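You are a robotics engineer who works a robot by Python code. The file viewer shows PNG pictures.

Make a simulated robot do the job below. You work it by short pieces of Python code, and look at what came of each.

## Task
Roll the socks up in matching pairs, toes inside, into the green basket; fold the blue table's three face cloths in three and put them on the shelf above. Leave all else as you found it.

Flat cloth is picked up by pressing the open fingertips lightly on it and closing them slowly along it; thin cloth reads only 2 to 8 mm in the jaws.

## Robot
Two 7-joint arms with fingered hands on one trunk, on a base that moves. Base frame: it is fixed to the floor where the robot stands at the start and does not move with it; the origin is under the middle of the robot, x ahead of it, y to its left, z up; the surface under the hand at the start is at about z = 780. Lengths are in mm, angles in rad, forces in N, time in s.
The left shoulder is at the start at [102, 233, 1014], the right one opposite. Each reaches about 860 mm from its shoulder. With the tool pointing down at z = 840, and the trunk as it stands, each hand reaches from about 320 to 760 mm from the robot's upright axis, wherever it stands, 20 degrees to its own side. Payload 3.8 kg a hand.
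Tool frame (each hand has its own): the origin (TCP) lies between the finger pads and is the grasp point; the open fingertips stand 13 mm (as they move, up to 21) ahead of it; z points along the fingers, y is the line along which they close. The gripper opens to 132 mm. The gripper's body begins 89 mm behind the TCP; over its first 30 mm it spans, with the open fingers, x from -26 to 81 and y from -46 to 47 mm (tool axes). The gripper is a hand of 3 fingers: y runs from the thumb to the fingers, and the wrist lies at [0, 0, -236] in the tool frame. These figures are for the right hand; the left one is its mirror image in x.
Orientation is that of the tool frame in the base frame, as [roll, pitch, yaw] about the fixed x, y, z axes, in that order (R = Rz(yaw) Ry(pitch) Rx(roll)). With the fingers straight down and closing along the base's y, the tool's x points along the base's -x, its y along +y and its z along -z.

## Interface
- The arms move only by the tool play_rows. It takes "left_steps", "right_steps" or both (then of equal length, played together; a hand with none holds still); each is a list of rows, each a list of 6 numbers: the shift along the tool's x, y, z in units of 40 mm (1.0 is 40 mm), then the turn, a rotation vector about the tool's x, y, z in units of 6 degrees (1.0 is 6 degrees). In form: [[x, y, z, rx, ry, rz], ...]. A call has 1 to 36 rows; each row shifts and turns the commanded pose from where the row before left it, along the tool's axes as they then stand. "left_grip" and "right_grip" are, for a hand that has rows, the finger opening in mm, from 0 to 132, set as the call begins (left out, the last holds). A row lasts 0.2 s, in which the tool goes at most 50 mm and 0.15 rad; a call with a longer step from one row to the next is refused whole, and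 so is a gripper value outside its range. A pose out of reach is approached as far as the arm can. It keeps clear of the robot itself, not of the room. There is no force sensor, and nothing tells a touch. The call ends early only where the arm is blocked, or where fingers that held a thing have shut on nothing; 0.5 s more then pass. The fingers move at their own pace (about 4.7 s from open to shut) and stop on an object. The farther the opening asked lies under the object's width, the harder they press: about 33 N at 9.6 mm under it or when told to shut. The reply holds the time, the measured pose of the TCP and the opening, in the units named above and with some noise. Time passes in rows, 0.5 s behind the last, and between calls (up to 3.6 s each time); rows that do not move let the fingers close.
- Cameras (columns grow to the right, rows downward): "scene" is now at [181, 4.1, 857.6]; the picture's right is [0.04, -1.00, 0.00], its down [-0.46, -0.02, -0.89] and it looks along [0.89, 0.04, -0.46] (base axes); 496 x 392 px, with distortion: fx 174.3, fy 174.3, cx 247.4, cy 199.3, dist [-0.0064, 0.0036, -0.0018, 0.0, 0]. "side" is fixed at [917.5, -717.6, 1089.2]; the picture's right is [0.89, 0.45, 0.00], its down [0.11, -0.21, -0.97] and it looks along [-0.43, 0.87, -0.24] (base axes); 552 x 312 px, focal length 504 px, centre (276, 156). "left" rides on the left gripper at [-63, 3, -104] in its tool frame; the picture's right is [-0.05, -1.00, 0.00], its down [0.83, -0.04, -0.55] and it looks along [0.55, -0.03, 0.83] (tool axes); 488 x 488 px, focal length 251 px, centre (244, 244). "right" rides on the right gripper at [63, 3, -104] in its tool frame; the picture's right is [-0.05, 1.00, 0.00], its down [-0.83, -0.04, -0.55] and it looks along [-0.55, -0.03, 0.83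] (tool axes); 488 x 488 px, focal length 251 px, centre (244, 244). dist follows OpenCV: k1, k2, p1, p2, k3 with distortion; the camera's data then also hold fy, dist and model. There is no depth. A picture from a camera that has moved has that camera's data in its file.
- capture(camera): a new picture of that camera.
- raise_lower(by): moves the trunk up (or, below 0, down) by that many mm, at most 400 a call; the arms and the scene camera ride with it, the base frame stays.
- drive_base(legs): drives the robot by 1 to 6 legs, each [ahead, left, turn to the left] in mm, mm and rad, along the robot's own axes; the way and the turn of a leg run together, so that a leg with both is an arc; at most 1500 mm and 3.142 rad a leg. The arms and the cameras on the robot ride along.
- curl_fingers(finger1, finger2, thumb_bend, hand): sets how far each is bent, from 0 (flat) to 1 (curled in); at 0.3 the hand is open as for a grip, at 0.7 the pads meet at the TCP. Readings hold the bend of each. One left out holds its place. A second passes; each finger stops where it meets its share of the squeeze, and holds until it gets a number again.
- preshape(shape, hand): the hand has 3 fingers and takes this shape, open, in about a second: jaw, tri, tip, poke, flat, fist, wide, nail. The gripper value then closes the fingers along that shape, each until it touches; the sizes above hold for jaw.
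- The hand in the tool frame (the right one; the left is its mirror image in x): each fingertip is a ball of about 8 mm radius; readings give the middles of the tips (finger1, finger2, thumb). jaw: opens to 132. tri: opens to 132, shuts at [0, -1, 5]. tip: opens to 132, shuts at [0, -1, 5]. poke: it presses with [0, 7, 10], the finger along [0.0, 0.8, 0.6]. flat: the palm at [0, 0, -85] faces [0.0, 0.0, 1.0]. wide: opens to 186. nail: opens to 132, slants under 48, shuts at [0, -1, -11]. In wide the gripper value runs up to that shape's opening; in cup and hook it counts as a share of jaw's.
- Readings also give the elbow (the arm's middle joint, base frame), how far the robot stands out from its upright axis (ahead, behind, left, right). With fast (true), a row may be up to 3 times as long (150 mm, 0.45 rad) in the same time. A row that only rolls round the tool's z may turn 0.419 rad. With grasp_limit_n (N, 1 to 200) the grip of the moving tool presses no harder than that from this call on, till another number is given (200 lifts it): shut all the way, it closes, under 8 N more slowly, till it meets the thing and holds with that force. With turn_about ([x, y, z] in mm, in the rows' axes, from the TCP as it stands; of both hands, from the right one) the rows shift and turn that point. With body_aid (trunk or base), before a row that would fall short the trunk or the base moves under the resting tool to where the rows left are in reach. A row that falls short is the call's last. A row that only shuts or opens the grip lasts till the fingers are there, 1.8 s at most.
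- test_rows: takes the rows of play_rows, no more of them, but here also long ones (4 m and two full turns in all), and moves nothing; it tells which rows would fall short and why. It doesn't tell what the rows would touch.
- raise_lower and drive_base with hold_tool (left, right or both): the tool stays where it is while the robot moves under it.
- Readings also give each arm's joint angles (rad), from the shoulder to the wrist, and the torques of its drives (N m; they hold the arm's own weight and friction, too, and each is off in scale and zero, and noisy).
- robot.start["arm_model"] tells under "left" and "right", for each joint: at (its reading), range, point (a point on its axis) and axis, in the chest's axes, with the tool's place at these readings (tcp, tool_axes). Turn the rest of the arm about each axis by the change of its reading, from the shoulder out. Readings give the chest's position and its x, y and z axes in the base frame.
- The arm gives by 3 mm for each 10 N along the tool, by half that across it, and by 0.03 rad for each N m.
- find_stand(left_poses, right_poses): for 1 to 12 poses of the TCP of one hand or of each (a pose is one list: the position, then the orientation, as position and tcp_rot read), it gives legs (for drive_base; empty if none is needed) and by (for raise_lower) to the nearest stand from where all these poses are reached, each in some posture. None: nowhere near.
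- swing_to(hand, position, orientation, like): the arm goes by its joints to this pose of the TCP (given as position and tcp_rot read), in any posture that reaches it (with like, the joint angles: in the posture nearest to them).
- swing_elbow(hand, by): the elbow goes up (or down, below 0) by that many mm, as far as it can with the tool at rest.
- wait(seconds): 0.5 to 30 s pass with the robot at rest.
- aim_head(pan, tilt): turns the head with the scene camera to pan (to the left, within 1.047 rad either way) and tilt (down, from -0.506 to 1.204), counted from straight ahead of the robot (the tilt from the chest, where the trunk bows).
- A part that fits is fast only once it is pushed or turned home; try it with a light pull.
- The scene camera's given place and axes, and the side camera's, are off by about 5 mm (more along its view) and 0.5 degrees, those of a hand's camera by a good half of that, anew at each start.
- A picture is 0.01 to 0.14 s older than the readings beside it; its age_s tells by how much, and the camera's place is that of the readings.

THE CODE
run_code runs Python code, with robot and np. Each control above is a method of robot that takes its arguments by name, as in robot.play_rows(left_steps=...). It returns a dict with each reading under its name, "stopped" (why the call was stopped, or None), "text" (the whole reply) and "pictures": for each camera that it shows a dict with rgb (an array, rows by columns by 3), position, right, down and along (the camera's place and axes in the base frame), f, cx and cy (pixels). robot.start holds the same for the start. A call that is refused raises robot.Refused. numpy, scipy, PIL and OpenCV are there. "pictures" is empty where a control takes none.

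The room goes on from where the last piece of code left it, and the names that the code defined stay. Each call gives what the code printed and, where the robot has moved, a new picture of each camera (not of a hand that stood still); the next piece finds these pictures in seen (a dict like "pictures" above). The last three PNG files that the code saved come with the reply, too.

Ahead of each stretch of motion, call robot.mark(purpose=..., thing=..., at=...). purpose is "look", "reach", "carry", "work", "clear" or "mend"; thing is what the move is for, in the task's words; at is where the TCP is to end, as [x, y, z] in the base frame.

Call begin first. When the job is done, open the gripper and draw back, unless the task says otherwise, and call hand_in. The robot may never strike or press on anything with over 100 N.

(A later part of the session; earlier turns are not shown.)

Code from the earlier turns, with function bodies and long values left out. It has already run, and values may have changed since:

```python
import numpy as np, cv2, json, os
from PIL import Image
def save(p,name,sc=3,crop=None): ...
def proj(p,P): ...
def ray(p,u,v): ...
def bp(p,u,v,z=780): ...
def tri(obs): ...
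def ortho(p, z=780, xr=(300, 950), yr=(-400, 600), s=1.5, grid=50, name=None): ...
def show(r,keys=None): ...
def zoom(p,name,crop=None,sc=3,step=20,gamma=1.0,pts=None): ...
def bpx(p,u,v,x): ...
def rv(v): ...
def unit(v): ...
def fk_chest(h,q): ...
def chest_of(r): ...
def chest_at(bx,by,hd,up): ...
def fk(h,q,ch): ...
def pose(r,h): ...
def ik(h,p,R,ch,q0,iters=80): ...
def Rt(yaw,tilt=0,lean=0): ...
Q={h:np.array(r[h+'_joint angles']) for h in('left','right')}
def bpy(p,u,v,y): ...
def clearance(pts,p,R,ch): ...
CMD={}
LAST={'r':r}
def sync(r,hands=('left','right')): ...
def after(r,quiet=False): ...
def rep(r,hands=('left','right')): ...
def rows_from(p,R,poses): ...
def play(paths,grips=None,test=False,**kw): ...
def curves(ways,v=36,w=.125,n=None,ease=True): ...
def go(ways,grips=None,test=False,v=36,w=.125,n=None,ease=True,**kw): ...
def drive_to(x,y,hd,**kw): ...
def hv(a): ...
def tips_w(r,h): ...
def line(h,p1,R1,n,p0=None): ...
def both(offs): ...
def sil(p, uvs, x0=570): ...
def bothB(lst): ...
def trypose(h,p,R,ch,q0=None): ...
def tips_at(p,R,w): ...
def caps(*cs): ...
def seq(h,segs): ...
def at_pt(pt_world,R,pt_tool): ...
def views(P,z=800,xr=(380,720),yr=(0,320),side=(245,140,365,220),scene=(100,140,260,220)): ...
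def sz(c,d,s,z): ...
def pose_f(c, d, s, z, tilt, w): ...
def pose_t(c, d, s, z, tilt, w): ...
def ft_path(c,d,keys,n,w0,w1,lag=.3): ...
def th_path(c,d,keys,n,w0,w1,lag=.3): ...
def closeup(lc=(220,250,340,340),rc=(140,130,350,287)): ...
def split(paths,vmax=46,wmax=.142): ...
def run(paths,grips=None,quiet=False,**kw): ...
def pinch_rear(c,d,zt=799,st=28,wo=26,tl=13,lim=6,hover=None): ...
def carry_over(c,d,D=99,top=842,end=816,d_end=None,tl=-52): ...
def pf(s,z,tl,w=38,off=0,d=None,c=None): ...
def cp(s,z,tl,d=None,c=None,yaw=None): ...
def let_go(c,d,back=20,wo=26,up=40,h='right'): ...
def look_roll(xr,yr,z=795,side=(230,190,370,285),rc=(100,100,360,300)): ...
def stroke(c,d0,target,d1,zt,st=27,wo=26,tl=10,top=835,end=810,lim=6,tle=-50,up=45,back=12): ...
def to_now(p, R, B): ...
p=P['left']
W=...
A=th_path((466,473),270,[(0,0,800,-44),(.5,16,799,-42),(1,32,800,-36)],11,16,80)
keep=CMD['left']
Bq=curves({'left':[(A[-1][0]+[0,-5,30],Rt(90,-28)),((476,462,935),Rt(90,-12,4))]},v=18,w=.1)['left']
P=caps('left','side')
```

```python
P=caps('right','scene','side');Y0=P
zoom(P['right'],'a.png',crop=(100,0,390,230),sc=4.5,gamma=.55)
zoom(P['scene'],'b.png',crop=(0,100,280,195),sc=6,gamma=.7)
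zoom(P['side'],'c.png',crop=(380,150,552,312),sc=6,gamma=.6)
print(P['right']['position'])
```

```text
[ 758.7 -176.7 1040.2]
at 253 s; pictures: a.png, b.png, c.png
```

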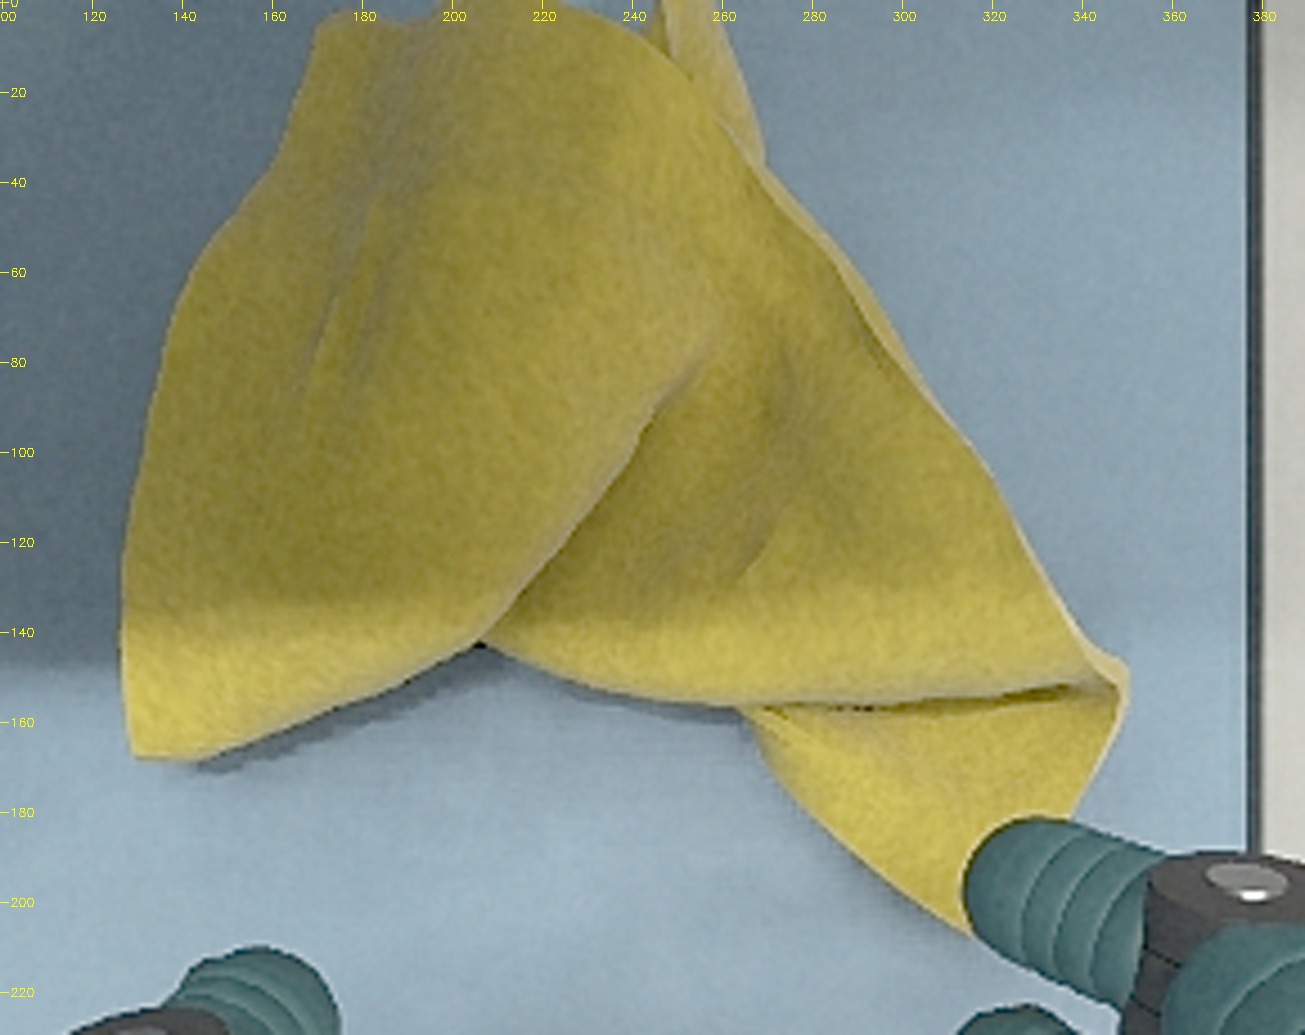

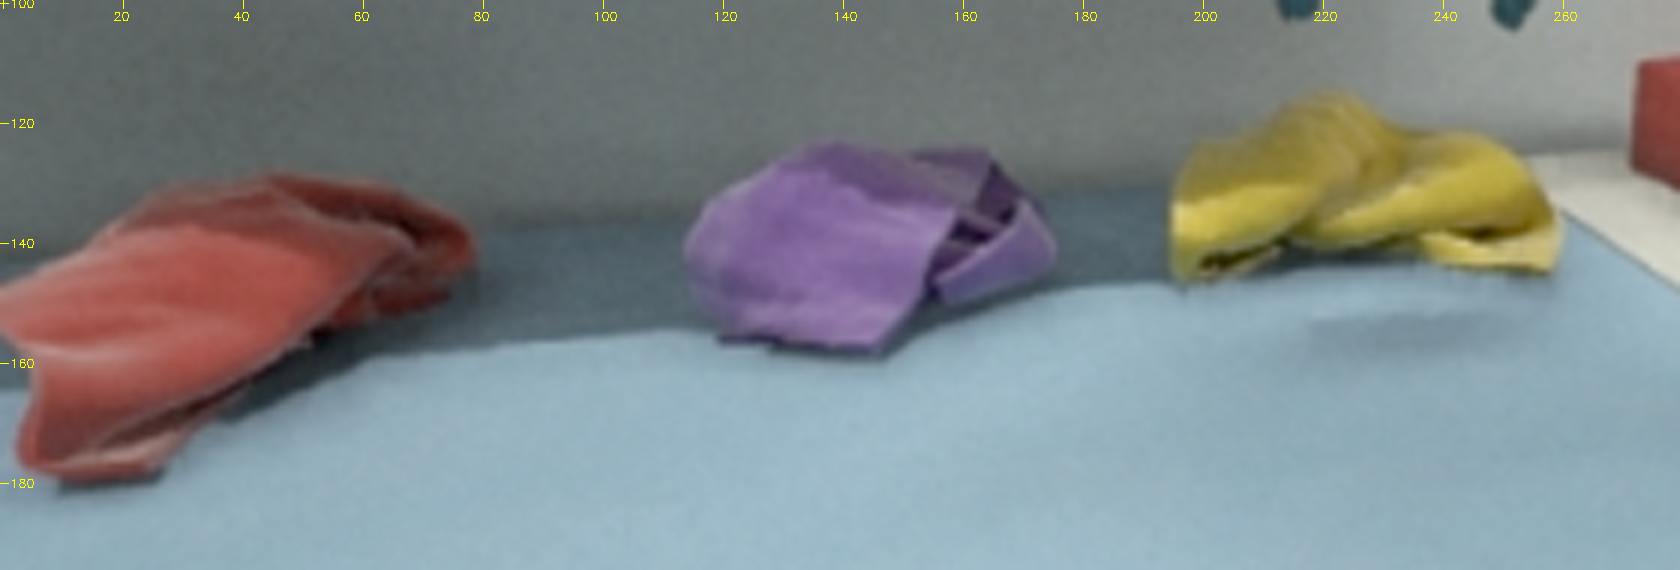

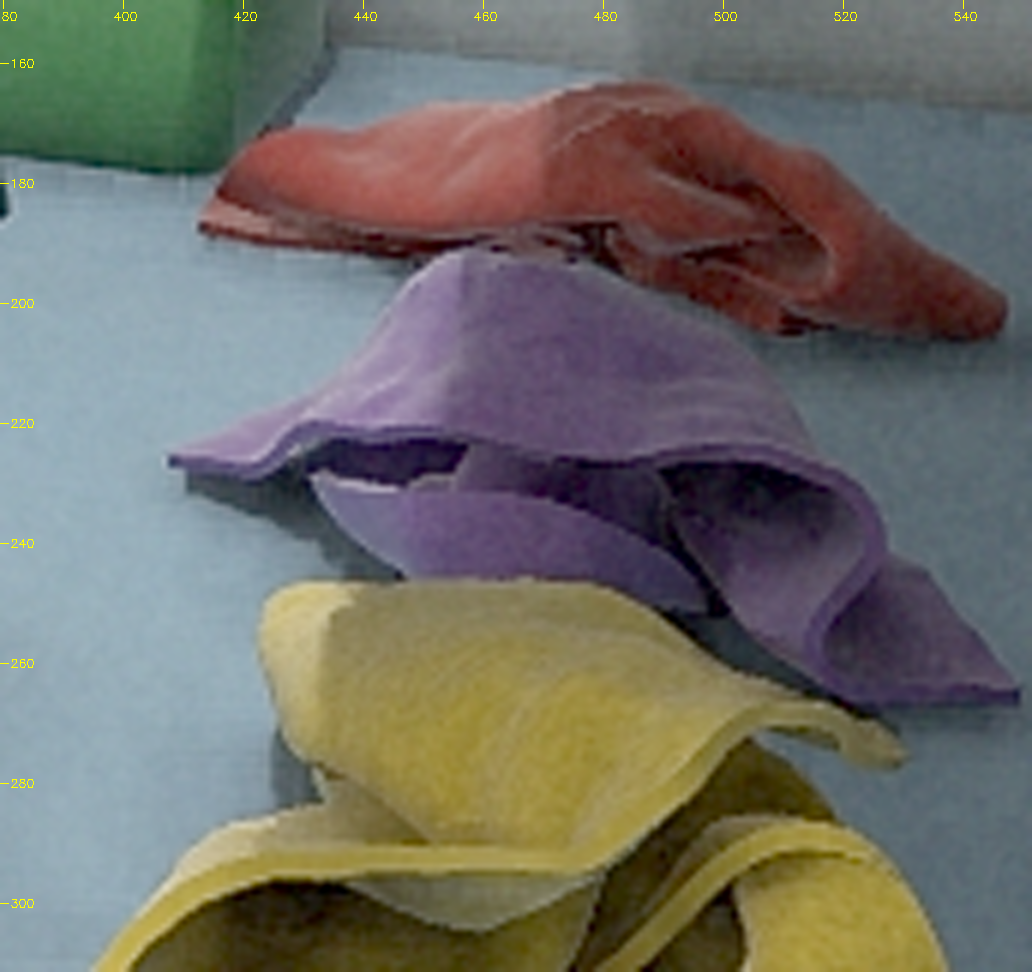

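```python
a=ortho(Y0['right'],z=784,xr=(740,1000),yr=(-310,90),s=3.5,grid=20);Image.fromarray((255*(a/255.)**.6).astype(np.uint8)).save('a.png')
pr,ps,pd=Y0['right'],Y0['scene'],Y0['side']
print('right fold top',tri([(pr,341,150),(ps,255,137)]))
print('left fold',tri([(pr,129,167),(ps,195.5,137),(pd,423,252)]))
print('B',tri([(pr,172,5),(pd,529,276)]))
print('valley',tri([(pr,207,142),(ps,215,138)]))
print('purple tip',tri([(pr,14,226),(ps,146,157),(pd,408,226)]))
print('purple back',tri([(pr,51,16),(pd,549,265)]))
```

```text
right fold top (array([ 831.65, -263.93,  786.94]), [4.1218949704113745, 4.121894970411359])
left fold (array([816.17, -69.15, 807.5 ]), [2.783574527889602, 0.8494162971301086, 3.339699128293225])
B (array([ 941.22, -120.14,  823.18]), [1.624269533659621, 1.6242695336597877])
valley (array([ 844.53, -133.57,  790.84]), [4.2837269055945795, 4.283726905594615])
purple tip (array([767.57,  63.99, 786.25]), [3.0188676181171368, 2.396650778733936, 1.8542820039159769])
purple back (array([968.04,   6.75, 787.9 ]), [1.8489406508345234, 1.8489406508347899])
at 253 s; pictures: a.png
```

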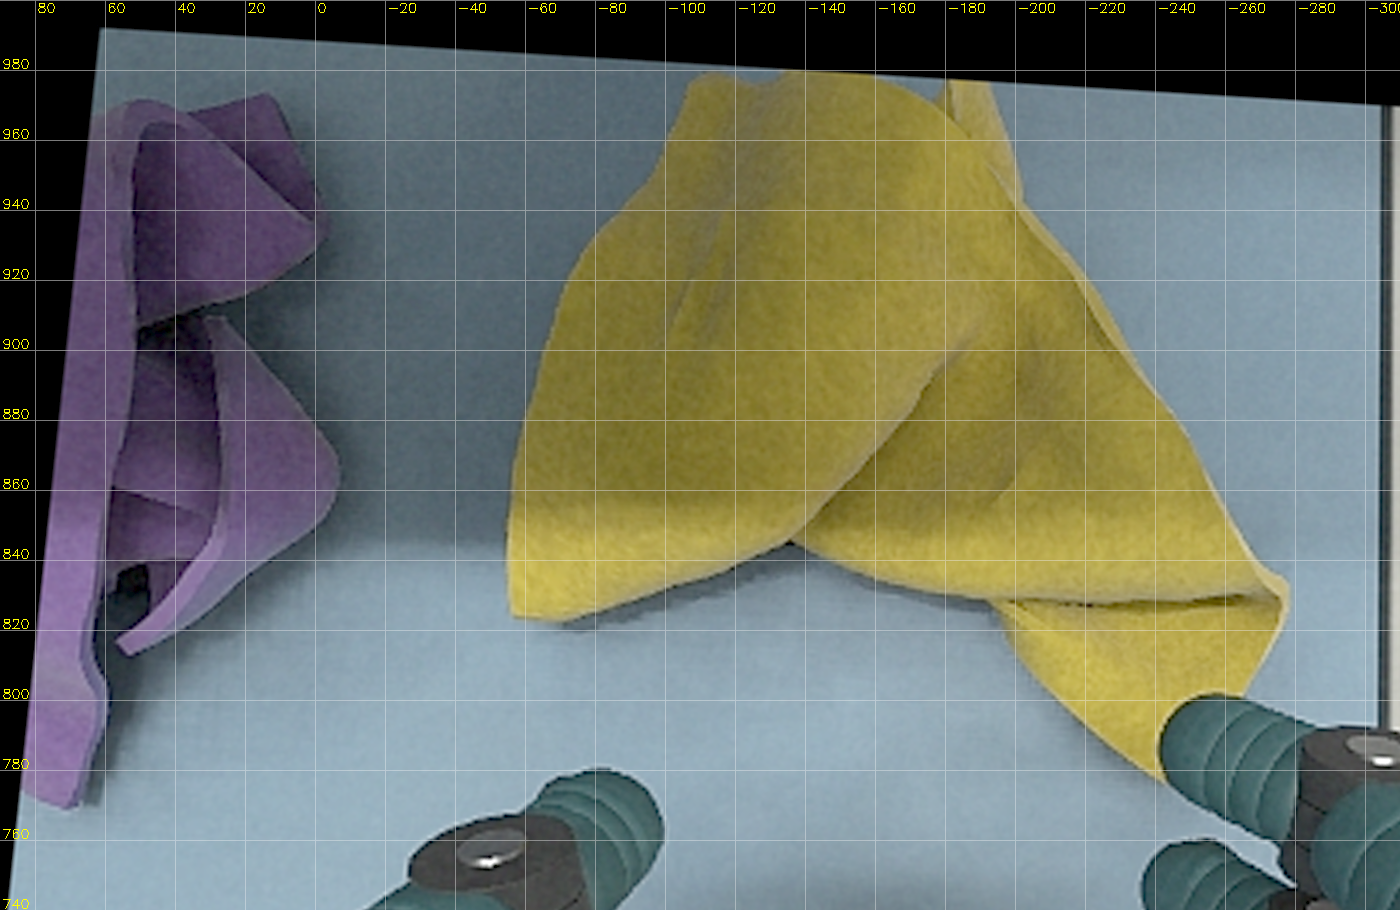

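```python
ch=chest_of(LAST['r'])
for ln in (-5,-8,-12,-16):
    R=Rt(277,0,ln);p=np.array([804,-237,794.])
    q,e,c=trypose('right',p,R,ch,Q['right']);print(ln,np.round(q,2),round(e,1),round(c))
    t=robot.test_rows(right_steps=rows_from(*CMD['right'],line('right',p,R,5)));print(t['text'][:300])
for h,p,R in [('right',(600,-100,1200),Rt(270,0,-30)),('right',(600,-60,1200),Rt(200,0,0)),('right',(600,-60,1200),Rt(340,0,0)),('right',(720,-150,1090),Rt(270,20,-25)),('right',(450,-150,800),Rt(270,20,-10)),
              ('left',(600,30,930),Rt(180,0,-65)),('left',(600,30,930),Rt(0,0,65)),('left',(720,130,1090),Rt(180,20,-25)),('left',(450,130,800),Rt(180,30,-20)),('left',(720,130,1090),Rt(0,-20,25)),('left',(450,130,800),Rt(0,-30,20))]:
    q,e,c=trypose(h,p,R,ch);pts=ik(h,np.array(p,float),R,ch,q,5)[3];print(h,p,np.round(q,2),round(e,1),round(c),'elb',np.round(pts[3]),'wrist',np.round(pts[5]))
```

```text
-5 [ 1.86  0.66 -1.69  0.59 -1.24  1.23 -1.39] 0.0 245
every row is in reach
right fingertips at the last pose, as now bent (base frame): [[822.0, -277.0, 790.0], [798.0, -281.0, 788.0], [799.0, -193.0, 790.0]]
-8 [ 1.86  0.74 -1.69  0.75 -1.29  1.15 -1.3 ] 0.0 257
every row is in reach
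right fingertips at the last pose, as now bent (base frame): [[822.0, -277.0, 791.0], [799.0, -281.0, 787.0], [800.0, -193.0, 790.0]]
-12 [ 1.86  0.81 -1.7   0.91 -1.35  1.06 -1.2 ] 0.0 269
every row is in reach
right fingertips at the last pose, as now bent (base frame): [[822.0, -277.0, 791.0], [799.0, -281.0, 787.0], [800.0, -193.0, 790.0]]
-16 [ 1.86  0.87 -1.7   1.03 -1.43  0.97 -1.11] 0.0 277
every row is in reach
right fingertips at the last pose, as now bent (base frame): [[822.0, -277.0, 792.0], [800.0, -281.0, 786.0], [800.0, -193.0, 790.0]]
right (600, -100, 1200) [ 2.55  1.08 -1.33  1.78 -1.4   1.68 -0.29] 0.0 289 elb [ 401. -374. 1316.] wrist [ 482. -100. 1405.]
right (600, -60, 1200) [ 2.66  0.78 -1.63  1.13 -0.9   1.84  0.6 ] 0.0 293 elb [ 418. -276. 1339.] wrist [ 600.  -60. 1436.]
right (600, -60, 1200) [ 2.65  0.78 -1.62  1.13 -0.91  1.85 -1.84] 0.0 293 elb [ 418. -276. 1338.] wrist [ 600.  -60. 1436.]
right (720, -150, 1090) [ 2.02  1.2  -1.12  1.6  -1.48  1.33 -0.57] 0.0 322 elb [ 427. -433. 1200.] wrist [ 620. -223. 1291.]
right (450, -150, 800) [ 1.25  1.38 -1.14  2.49 -2.05  1.07 -0.03] 11.3 115 elb [ 349. -518. 1071.] wrist [ 413. -231. 1017.]
left (600, 30, 930) [ 1.17  1.03 -0.69  1.77 -1.04  0.92  0.6 ] 0.0 249 elb [383. 447. 995.] wrist [ 600.  244. 1030.]
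left (600, 30, 930) [ 1.07  0.9  -0.48  1.77 -1.21  1.07 -2.45] 0.0 249 elb [377. 428. 953.] wrist [ 600.  244. 1030.]
left (720, 130, 1090) [ 1.96  1.13 -1.01  1.45 -1.35  1.38  0.73] 0.0 315 elb [ 433.  409. 1183.] wrist [ 647.  230. 1291.]
left (450, 130, 800) [ 0.76  1.24 -0.82  2.49 -2.6   1.25  1.44] 132.3 101 elb [280. 510. 982.] wrist [379. 228. 965.]
left (720, 130, 1090) [ 1.93  1.12 -0.96  1.45 -1.38  1.41 -2.41] 0.0 313 elb [ 435.  407. 1176.] wrist [ 647.  230. 1291.]
left (450, 130, 800) [ 0.75  1.23 -0.8   2.49 -2.6   1.26 -1.72] 131.3 101 elb [278. 509. 977.] wrist [378. 228. 965.]
at 253 s; pictures: scene, side
```

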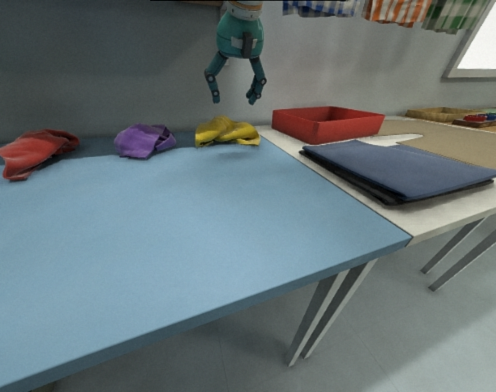

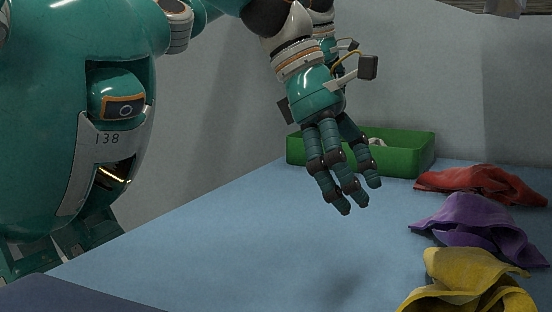

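```python
robot.mark(purpose='reach',thing='yellow face cloth (corner)',at=[805,-239,796])
W={'right':[((790,-228,862),Rt(277,0,-12)),((803,-238,822),Rt(279,0,-6))]}
r=run(curves(W,v=22,w=.1),{'right':28})
P=caps('right')
a=ortho(P['right'],z=785,xr=(740,880),yr=(-310,-160),s=6,grid=10);a=(255*(a/255.)**.7).astype(np.uint8);Image.fromarray(a).save('a.png')
print(tips_w(r,'right'))
```

```text
right t 255.5 pos [ 802.9 -237.2  821.9] err [-0.1  0.8 -0.1] rot [ 0.11 -0.1  -0.22] w 27.0 tips [[11.5, 21.8, 5.5], [-11.4, 22.7, 5.9], [-0.3, -22.1, 3.2]] 
    q [1.97, 0.712, -1.906, 0.695, -1.052, 1.176, -1.412] tq [19.25, 5.32, 3.45, -1.61, -0.19, -0.17, 0.0] elb [495.9, -307.0, 1129.0]
[[ 818.25 -256.78  817.58]
 [ 795.95 -261.32  814.82]
 [ 799.38 -215.38  818.72]]
at 255 s; pictures: scene, right, side, a.png
```

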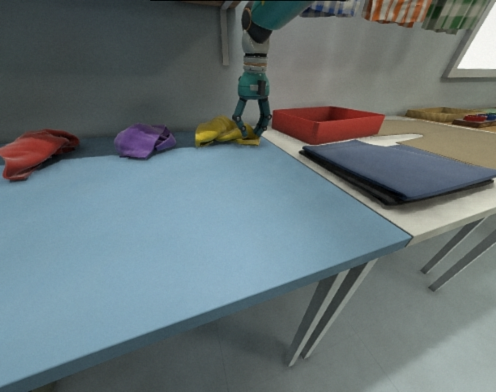

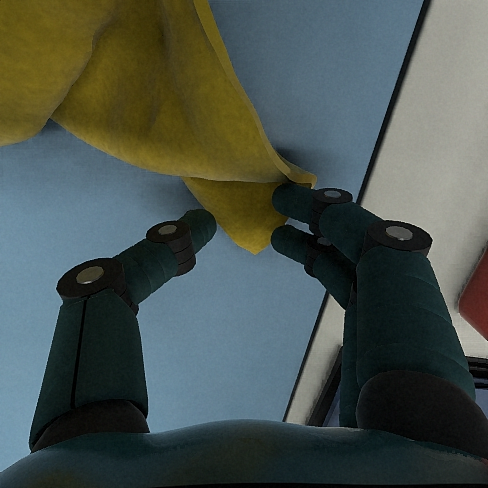

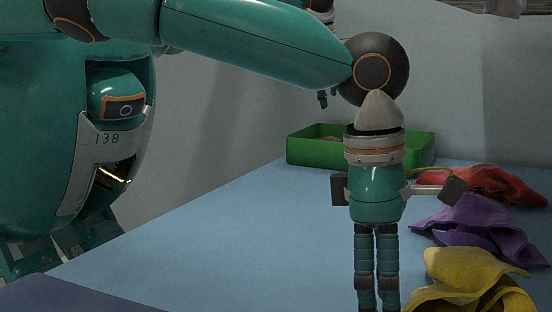

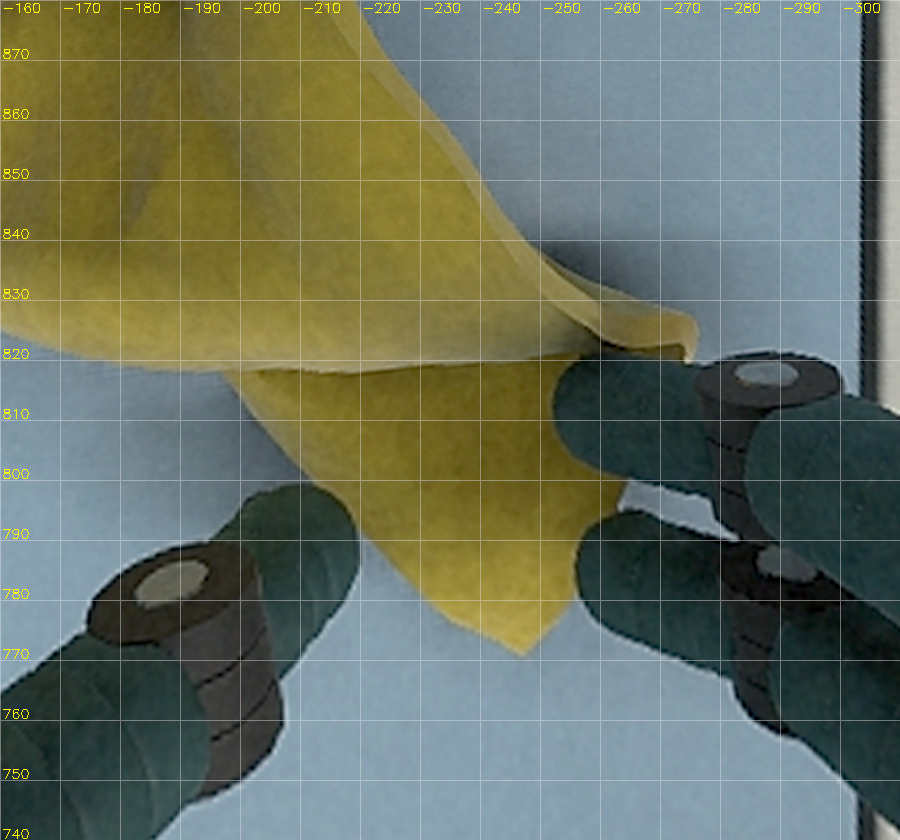

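```python
R=Rt(275,0,-5)
r=run(curves({'right':[((800,-240,806),R),((800,-240,793.5),R)]},v=8))
r=run({'right':[(np.array([800,-240,793.5+.25*i]),R) for i in range(7)]},{'right':0},grasp_limit_n=8)
P=caps('right','scene')
zoom(P['right'],'a.png',crop=(140,120,370,300),sc=5,gamma=.55);zoom(P['scene'],'b.png',crop=(190,105,290,160),sc=10,gamma=.7)
```

```text
right t 257.0 pos [ 800.9 -240.1  798.1] err [ 0.9 -0.1  4.6] rot [-0.22  0.21  0.13] w 29.2 tips [[11.7, 21.9, 5.4], [-11.9, 21.1, 4.8], [-0.7, -22.4, 4.0]] 
    q [1.927, 0.675, -1.909, 0.642, -1.052, 1.164, -1.356] tq [14.98, 2.44, 2.7, -1.13, 0.24, -0.25, -0.01] elb [498.1, -300.0, 1111.9]
right t 260.2 pos [ 801.4 -239.1  797.5] err [1.4 0.9 2.5] rot [0.08 0.33 0.13] w 0.0 tips [[12.5, 2.9, 4.7], [-12.1, 3.6, 3.4], [-0.1, -1.2, 3.1]] 
    q [1.925, 0.675, -1.908, 0.644, -1.051, 1.162, -1.358] tq [15.47, 4.33, 2.85, -1.56, -0.08, -0.08, -0.05] elb [498.1, -300.0, 1111.9]
at 260 s; pictures: scene, right, side, a.png, b.png
```

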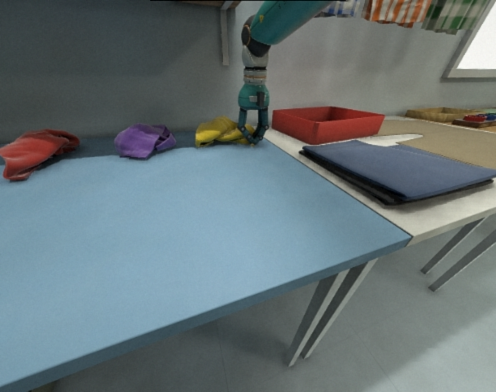

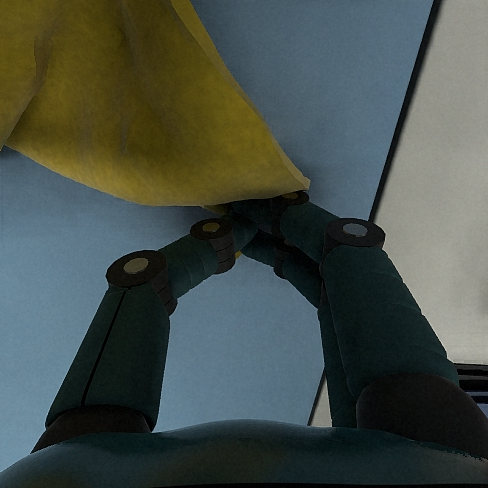

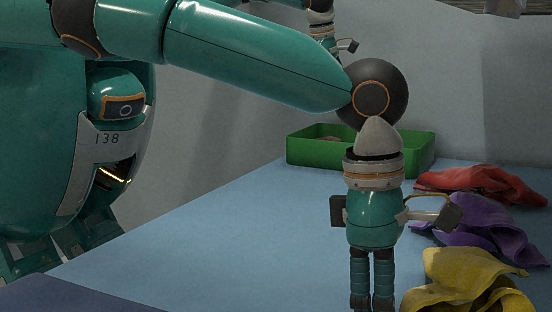

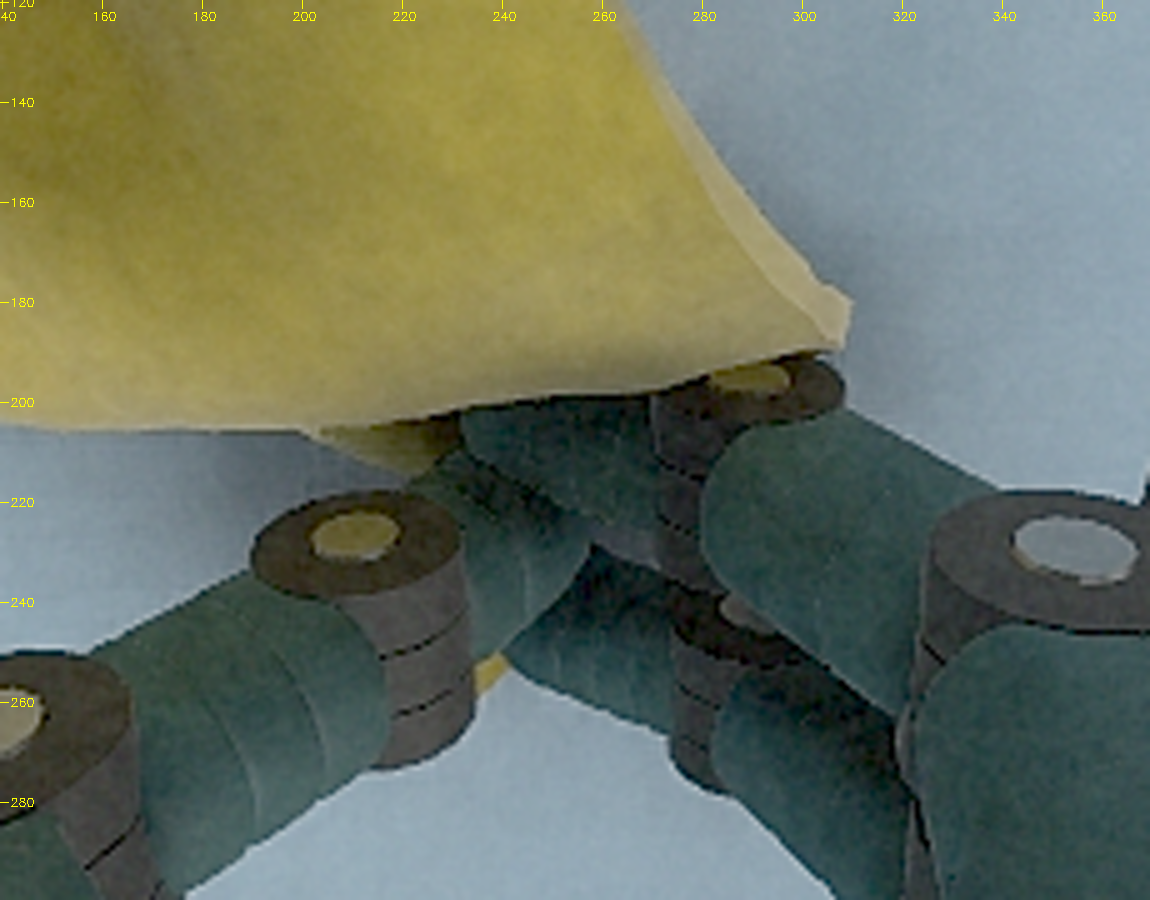

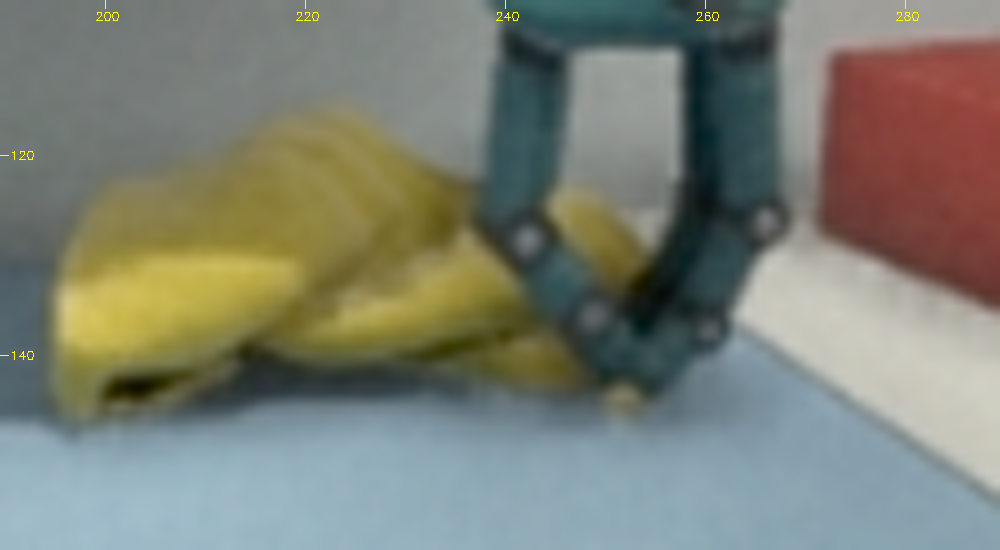

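```python
robot.mark(purpose='carry',thing='yellow face cloth to the free part of the table',at=[600,-80,1180])
r=run(curves({'right':[((794,-240,822),R)]},v=8))
P=caps('right','scene')
zoom(P['right'],'a.png',crop=(140,120,370,300),sc=5,gamma=.55);zoom(P['scene'],'b.png',crop=(190,105,290,160),sc=10,gamma=.7)
```

```text
right t 261.7 pos [ 794.5 -239.8  821.6] err [ 0.5  0.2 -0.4] rot [0.02 0.1  0.13] w 0.0 tips [[12.5, 2.9, 4.7], [-12.1, 3.6, 3.4], [-0.1, -1.2, 3.1]] 
    q [1.983, 0.742, -1.915, 0.764, -1.066, 1.171, -1.302] tq [18.66, 4.04, 4.06, -2.37, -0.03, 0.06, -0.03] elb [494.1, -314.8, 1135.0]
at 262 s; pictures: scene, right, side, a.png, b.png
```

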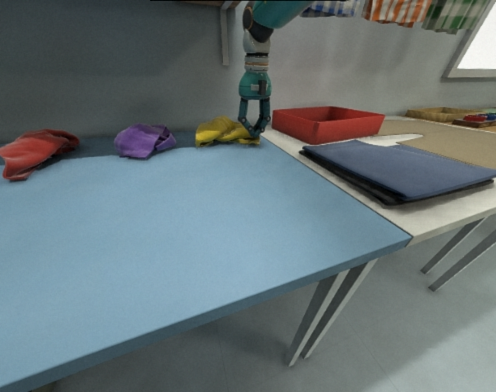

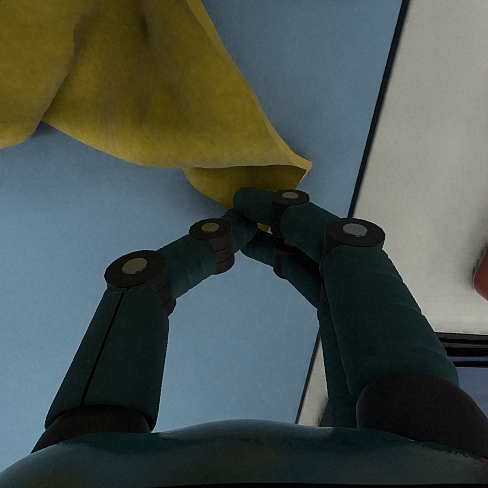

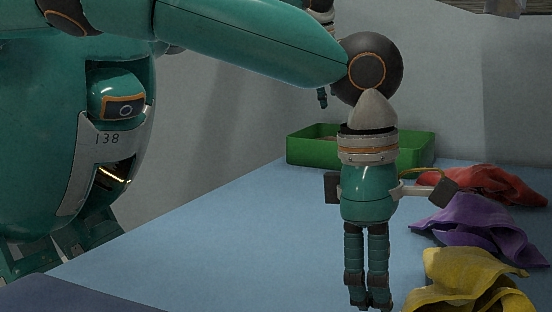

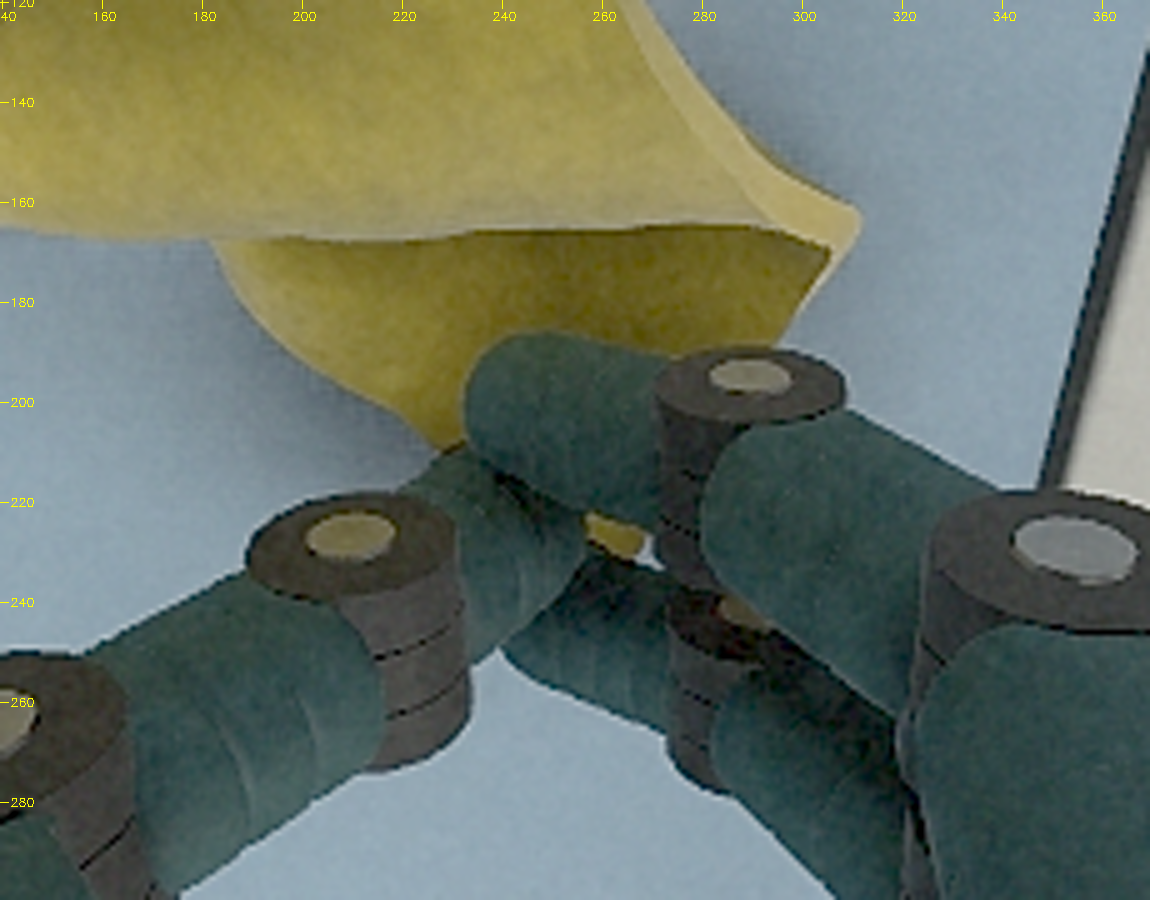

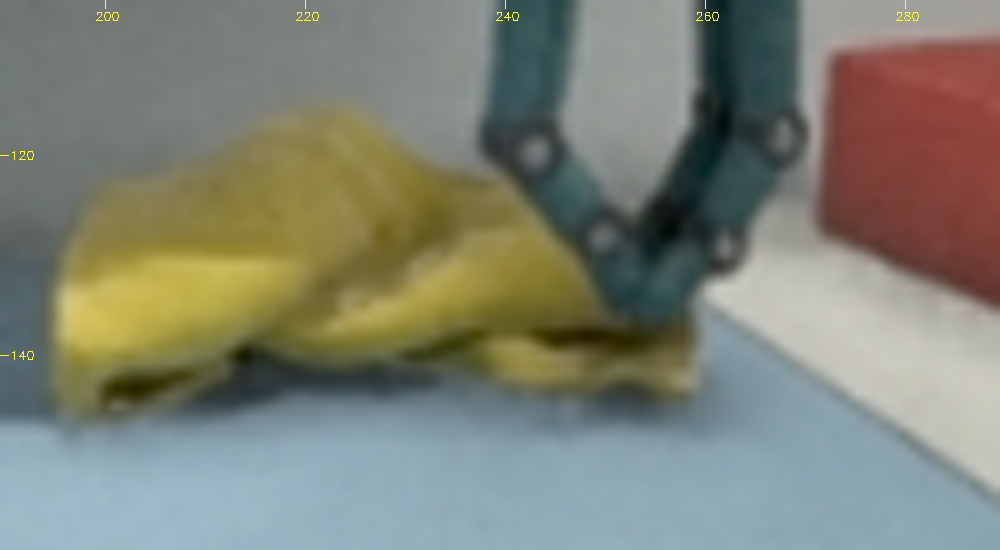

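```python
robot.mark(purpose='mend',thing='yellow face cloth (corner), pinch missed',at=[802,-235,826])
r=run({'right':line('right',(802,-235,826),Rt(262,-2,-1),8)},{'right':42})
P=caps('right','scene')
a=ortho(P['right'],z=786,xr=(740,880),yr=(-310,-160),s=6,grid=10);a=(255*(a/255.)**.7).astype(np.uint8);Image.fromarray(a).save('a.png')
zoom(P['scene'],'b.png',crop=(190,105,290,160),sc=10,gamma=.7);print(P['right']['position'],tips_w(r,'right'))
```

```text
right t 263.9 pos [ 801.8 -234.6  825.6] err [-0.2  0.4 -0.4] rot [-0.09 -0.02 -0.29] w 41.0 tips [[11.7, 28.7, 6.3], [-12.2, 29.1, 6.2], [-0.4, -30.1, 4.3]] 
    q [1.906, 0.461, -1.857, 0.19, -1.054, 1.424, -1.316] tq [19.07, 5.2, 1.28, -1.96, -0.23, -0.06, 0.01] elb [500.8, -234.0, 1087.0]
[ 863.  -241.6  931.3] [[ 809.62 -264.83  820.55]
 [ 785.88 -262.03  820.26]
 [ 805.49 -204.9   820.2 ]]
at 264 s; pictures: scene, right, side, a.png, b.png
```

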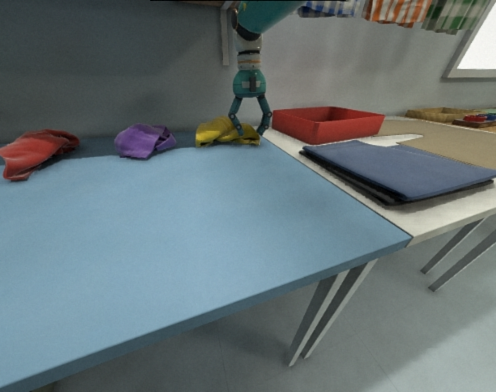

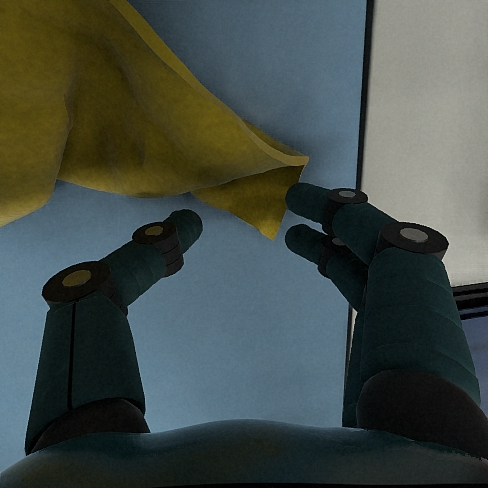

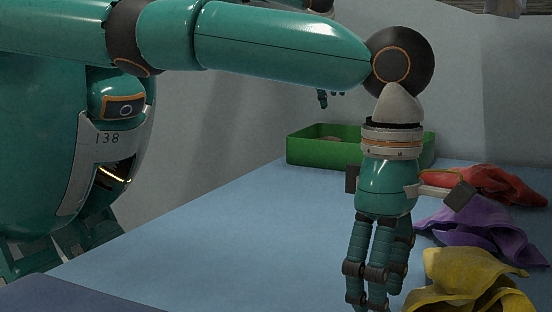

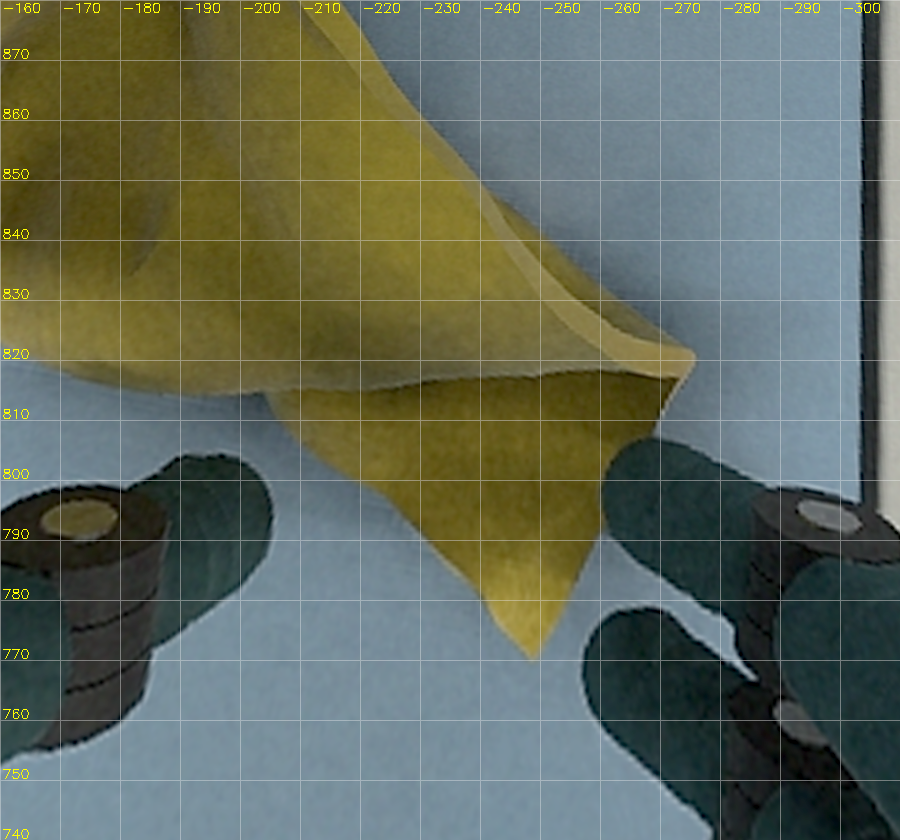

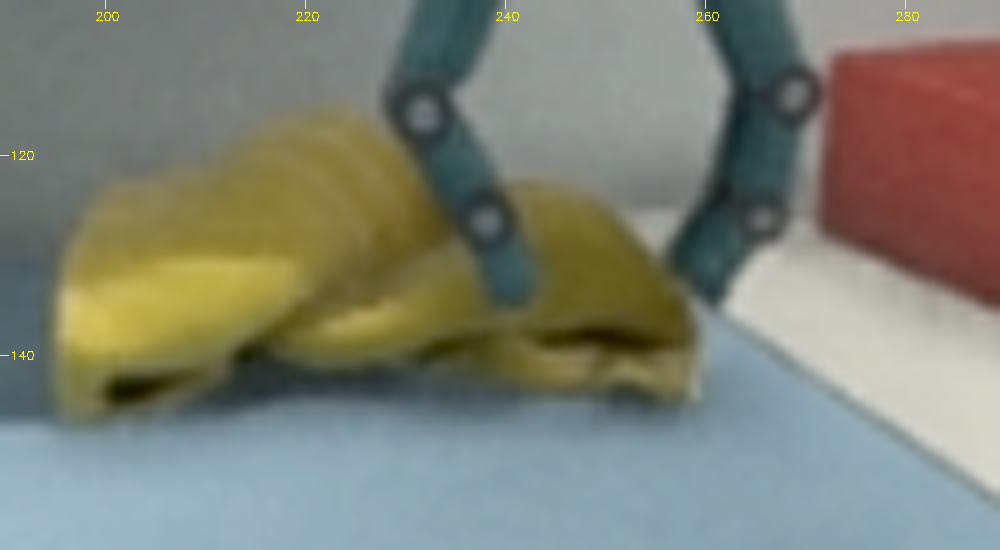

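```python
robot.mark(purpose='mend',thing='yellow face cloth (corner), second pinch',at=[804,-236,797])
R=Rt(262,-2,-1.5)
r=run(curves({'right':[((804,-236,808),R),((804,-236,795.5),R)]},v=8),{'right':37})
A=[(np.array([804,-236,795.5-1.5*min(1,(i+1)/7)]),Rt(262,-2-1.0*min(1,(i+1)/7),-1.5)) for i in range(8)]
r=run({'right':A},{'right':0},grasp_limit_n=8)
P=caps('right','scene')
zoom(P['right'],'a.png',crop=(140,120,370,300),sc=5,gamma=.55);zoom(P['scene'],'b.png',crop=(190,105,290,160),sc=10,gamma=.7)
```

```text
right hand would fall short: row 4 (row 4: the arm is stretched; short by 7.0 mm and 0.0 rad; the last pose is in reach with the trunk moved by -50.0 mm; with body_aid the robot looks for a place from which the rows are in reach)
right fingertips at the last pose, as now bent (base frame): [[812.0, -266.0, 791.0], [789.0, -263.0, 790.0], [809.0, -206.0, 790.0]]
Traceback (most recent call last):
  File "code93", line 3, in <module>
    r=run(curves({'right':[((804,-236,808),R),((804,-236,795.5),R)]},v=8),{'right':37})
  File "code50", line 16, in run
    print(t['text']);raise RuntimeError('not in reach')
                     ^^^^^^^^^^^^^^^^^^^^^^^^^^^^^^^^^^
RuntimeError: not in reach
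at 264 s; pictures: scene, side
```

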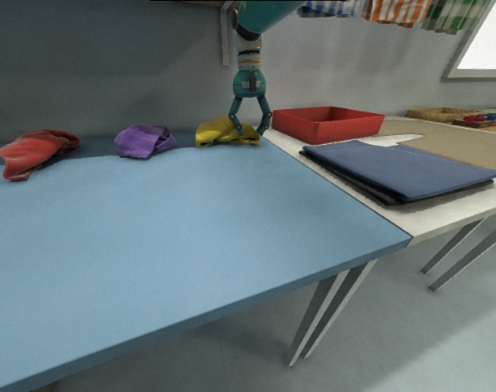

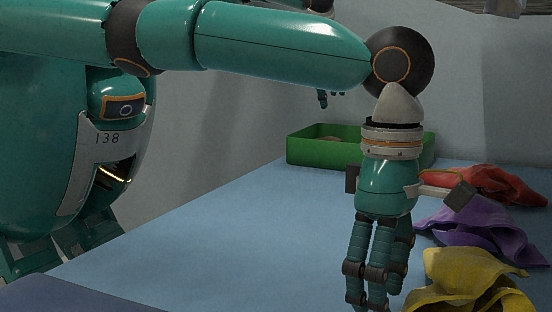

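```python
R=Rt(262,-2,-4.5)
r=run(curves({'right':[((804,-236,808),R),((804,-236,795.5),R)]},v=8),{'right':37})
A=[(np.array([804,-236,795.5-1.5*min(1,(i+1)/7)]),Rt(262,-2-1.0*min(1,(i+1)/7),-4.5)) for i in range(8)]
r=run({'right':A},{'right':0},grasp_limit_n=8)
P=caps('right','scene')
zoom(P['right'],'a.png',crop=(140,120,370,300),sc=5,gamma=.55);zoom(P['scene'],'b.png',crop=(190,105,290,160),sc=10,gamma=.7)
```

```text
right t 265.3 pos [ 804.7 -235.5  798.6] err [0.7 0.5 3.1] rot [0.19 0.08 0.07] w 37.1 tips [[12.6, 27.1, 5.6], [-12.4, 25.7, 4.0], [-0.2, -26.7, 4.4]] 
    q [1.932, 0.59, -1.974, 0.518, -1.007, 1.211, -1.161] tq [15.37, 4.6, 2.21, -1.34, -0.06, 0.03, -0.06] elb [501.0, -274.0, 1104.0]
right t 267.5 pos [ 805.6 -235.5  799.3] err [1.6 0.5 5.3] rot [0.21 0.08 0.15] w 0.0 tips [[12.1, 6.4, 7.1], [-12.7, 9.8, 5.9], [0.2, -9.2, 5.5]] 
    q [1.929, 0.565, -1.979, 0.482, -1.012, 1.23, -1.169] tq [14.45, 3.64, 1.86, -0.6, 0.07, 0.05, -0.01] elb [501.0, -267.1, 1100.9]
at 268 s; pictures: scene, right, side, a.png, b.png
```

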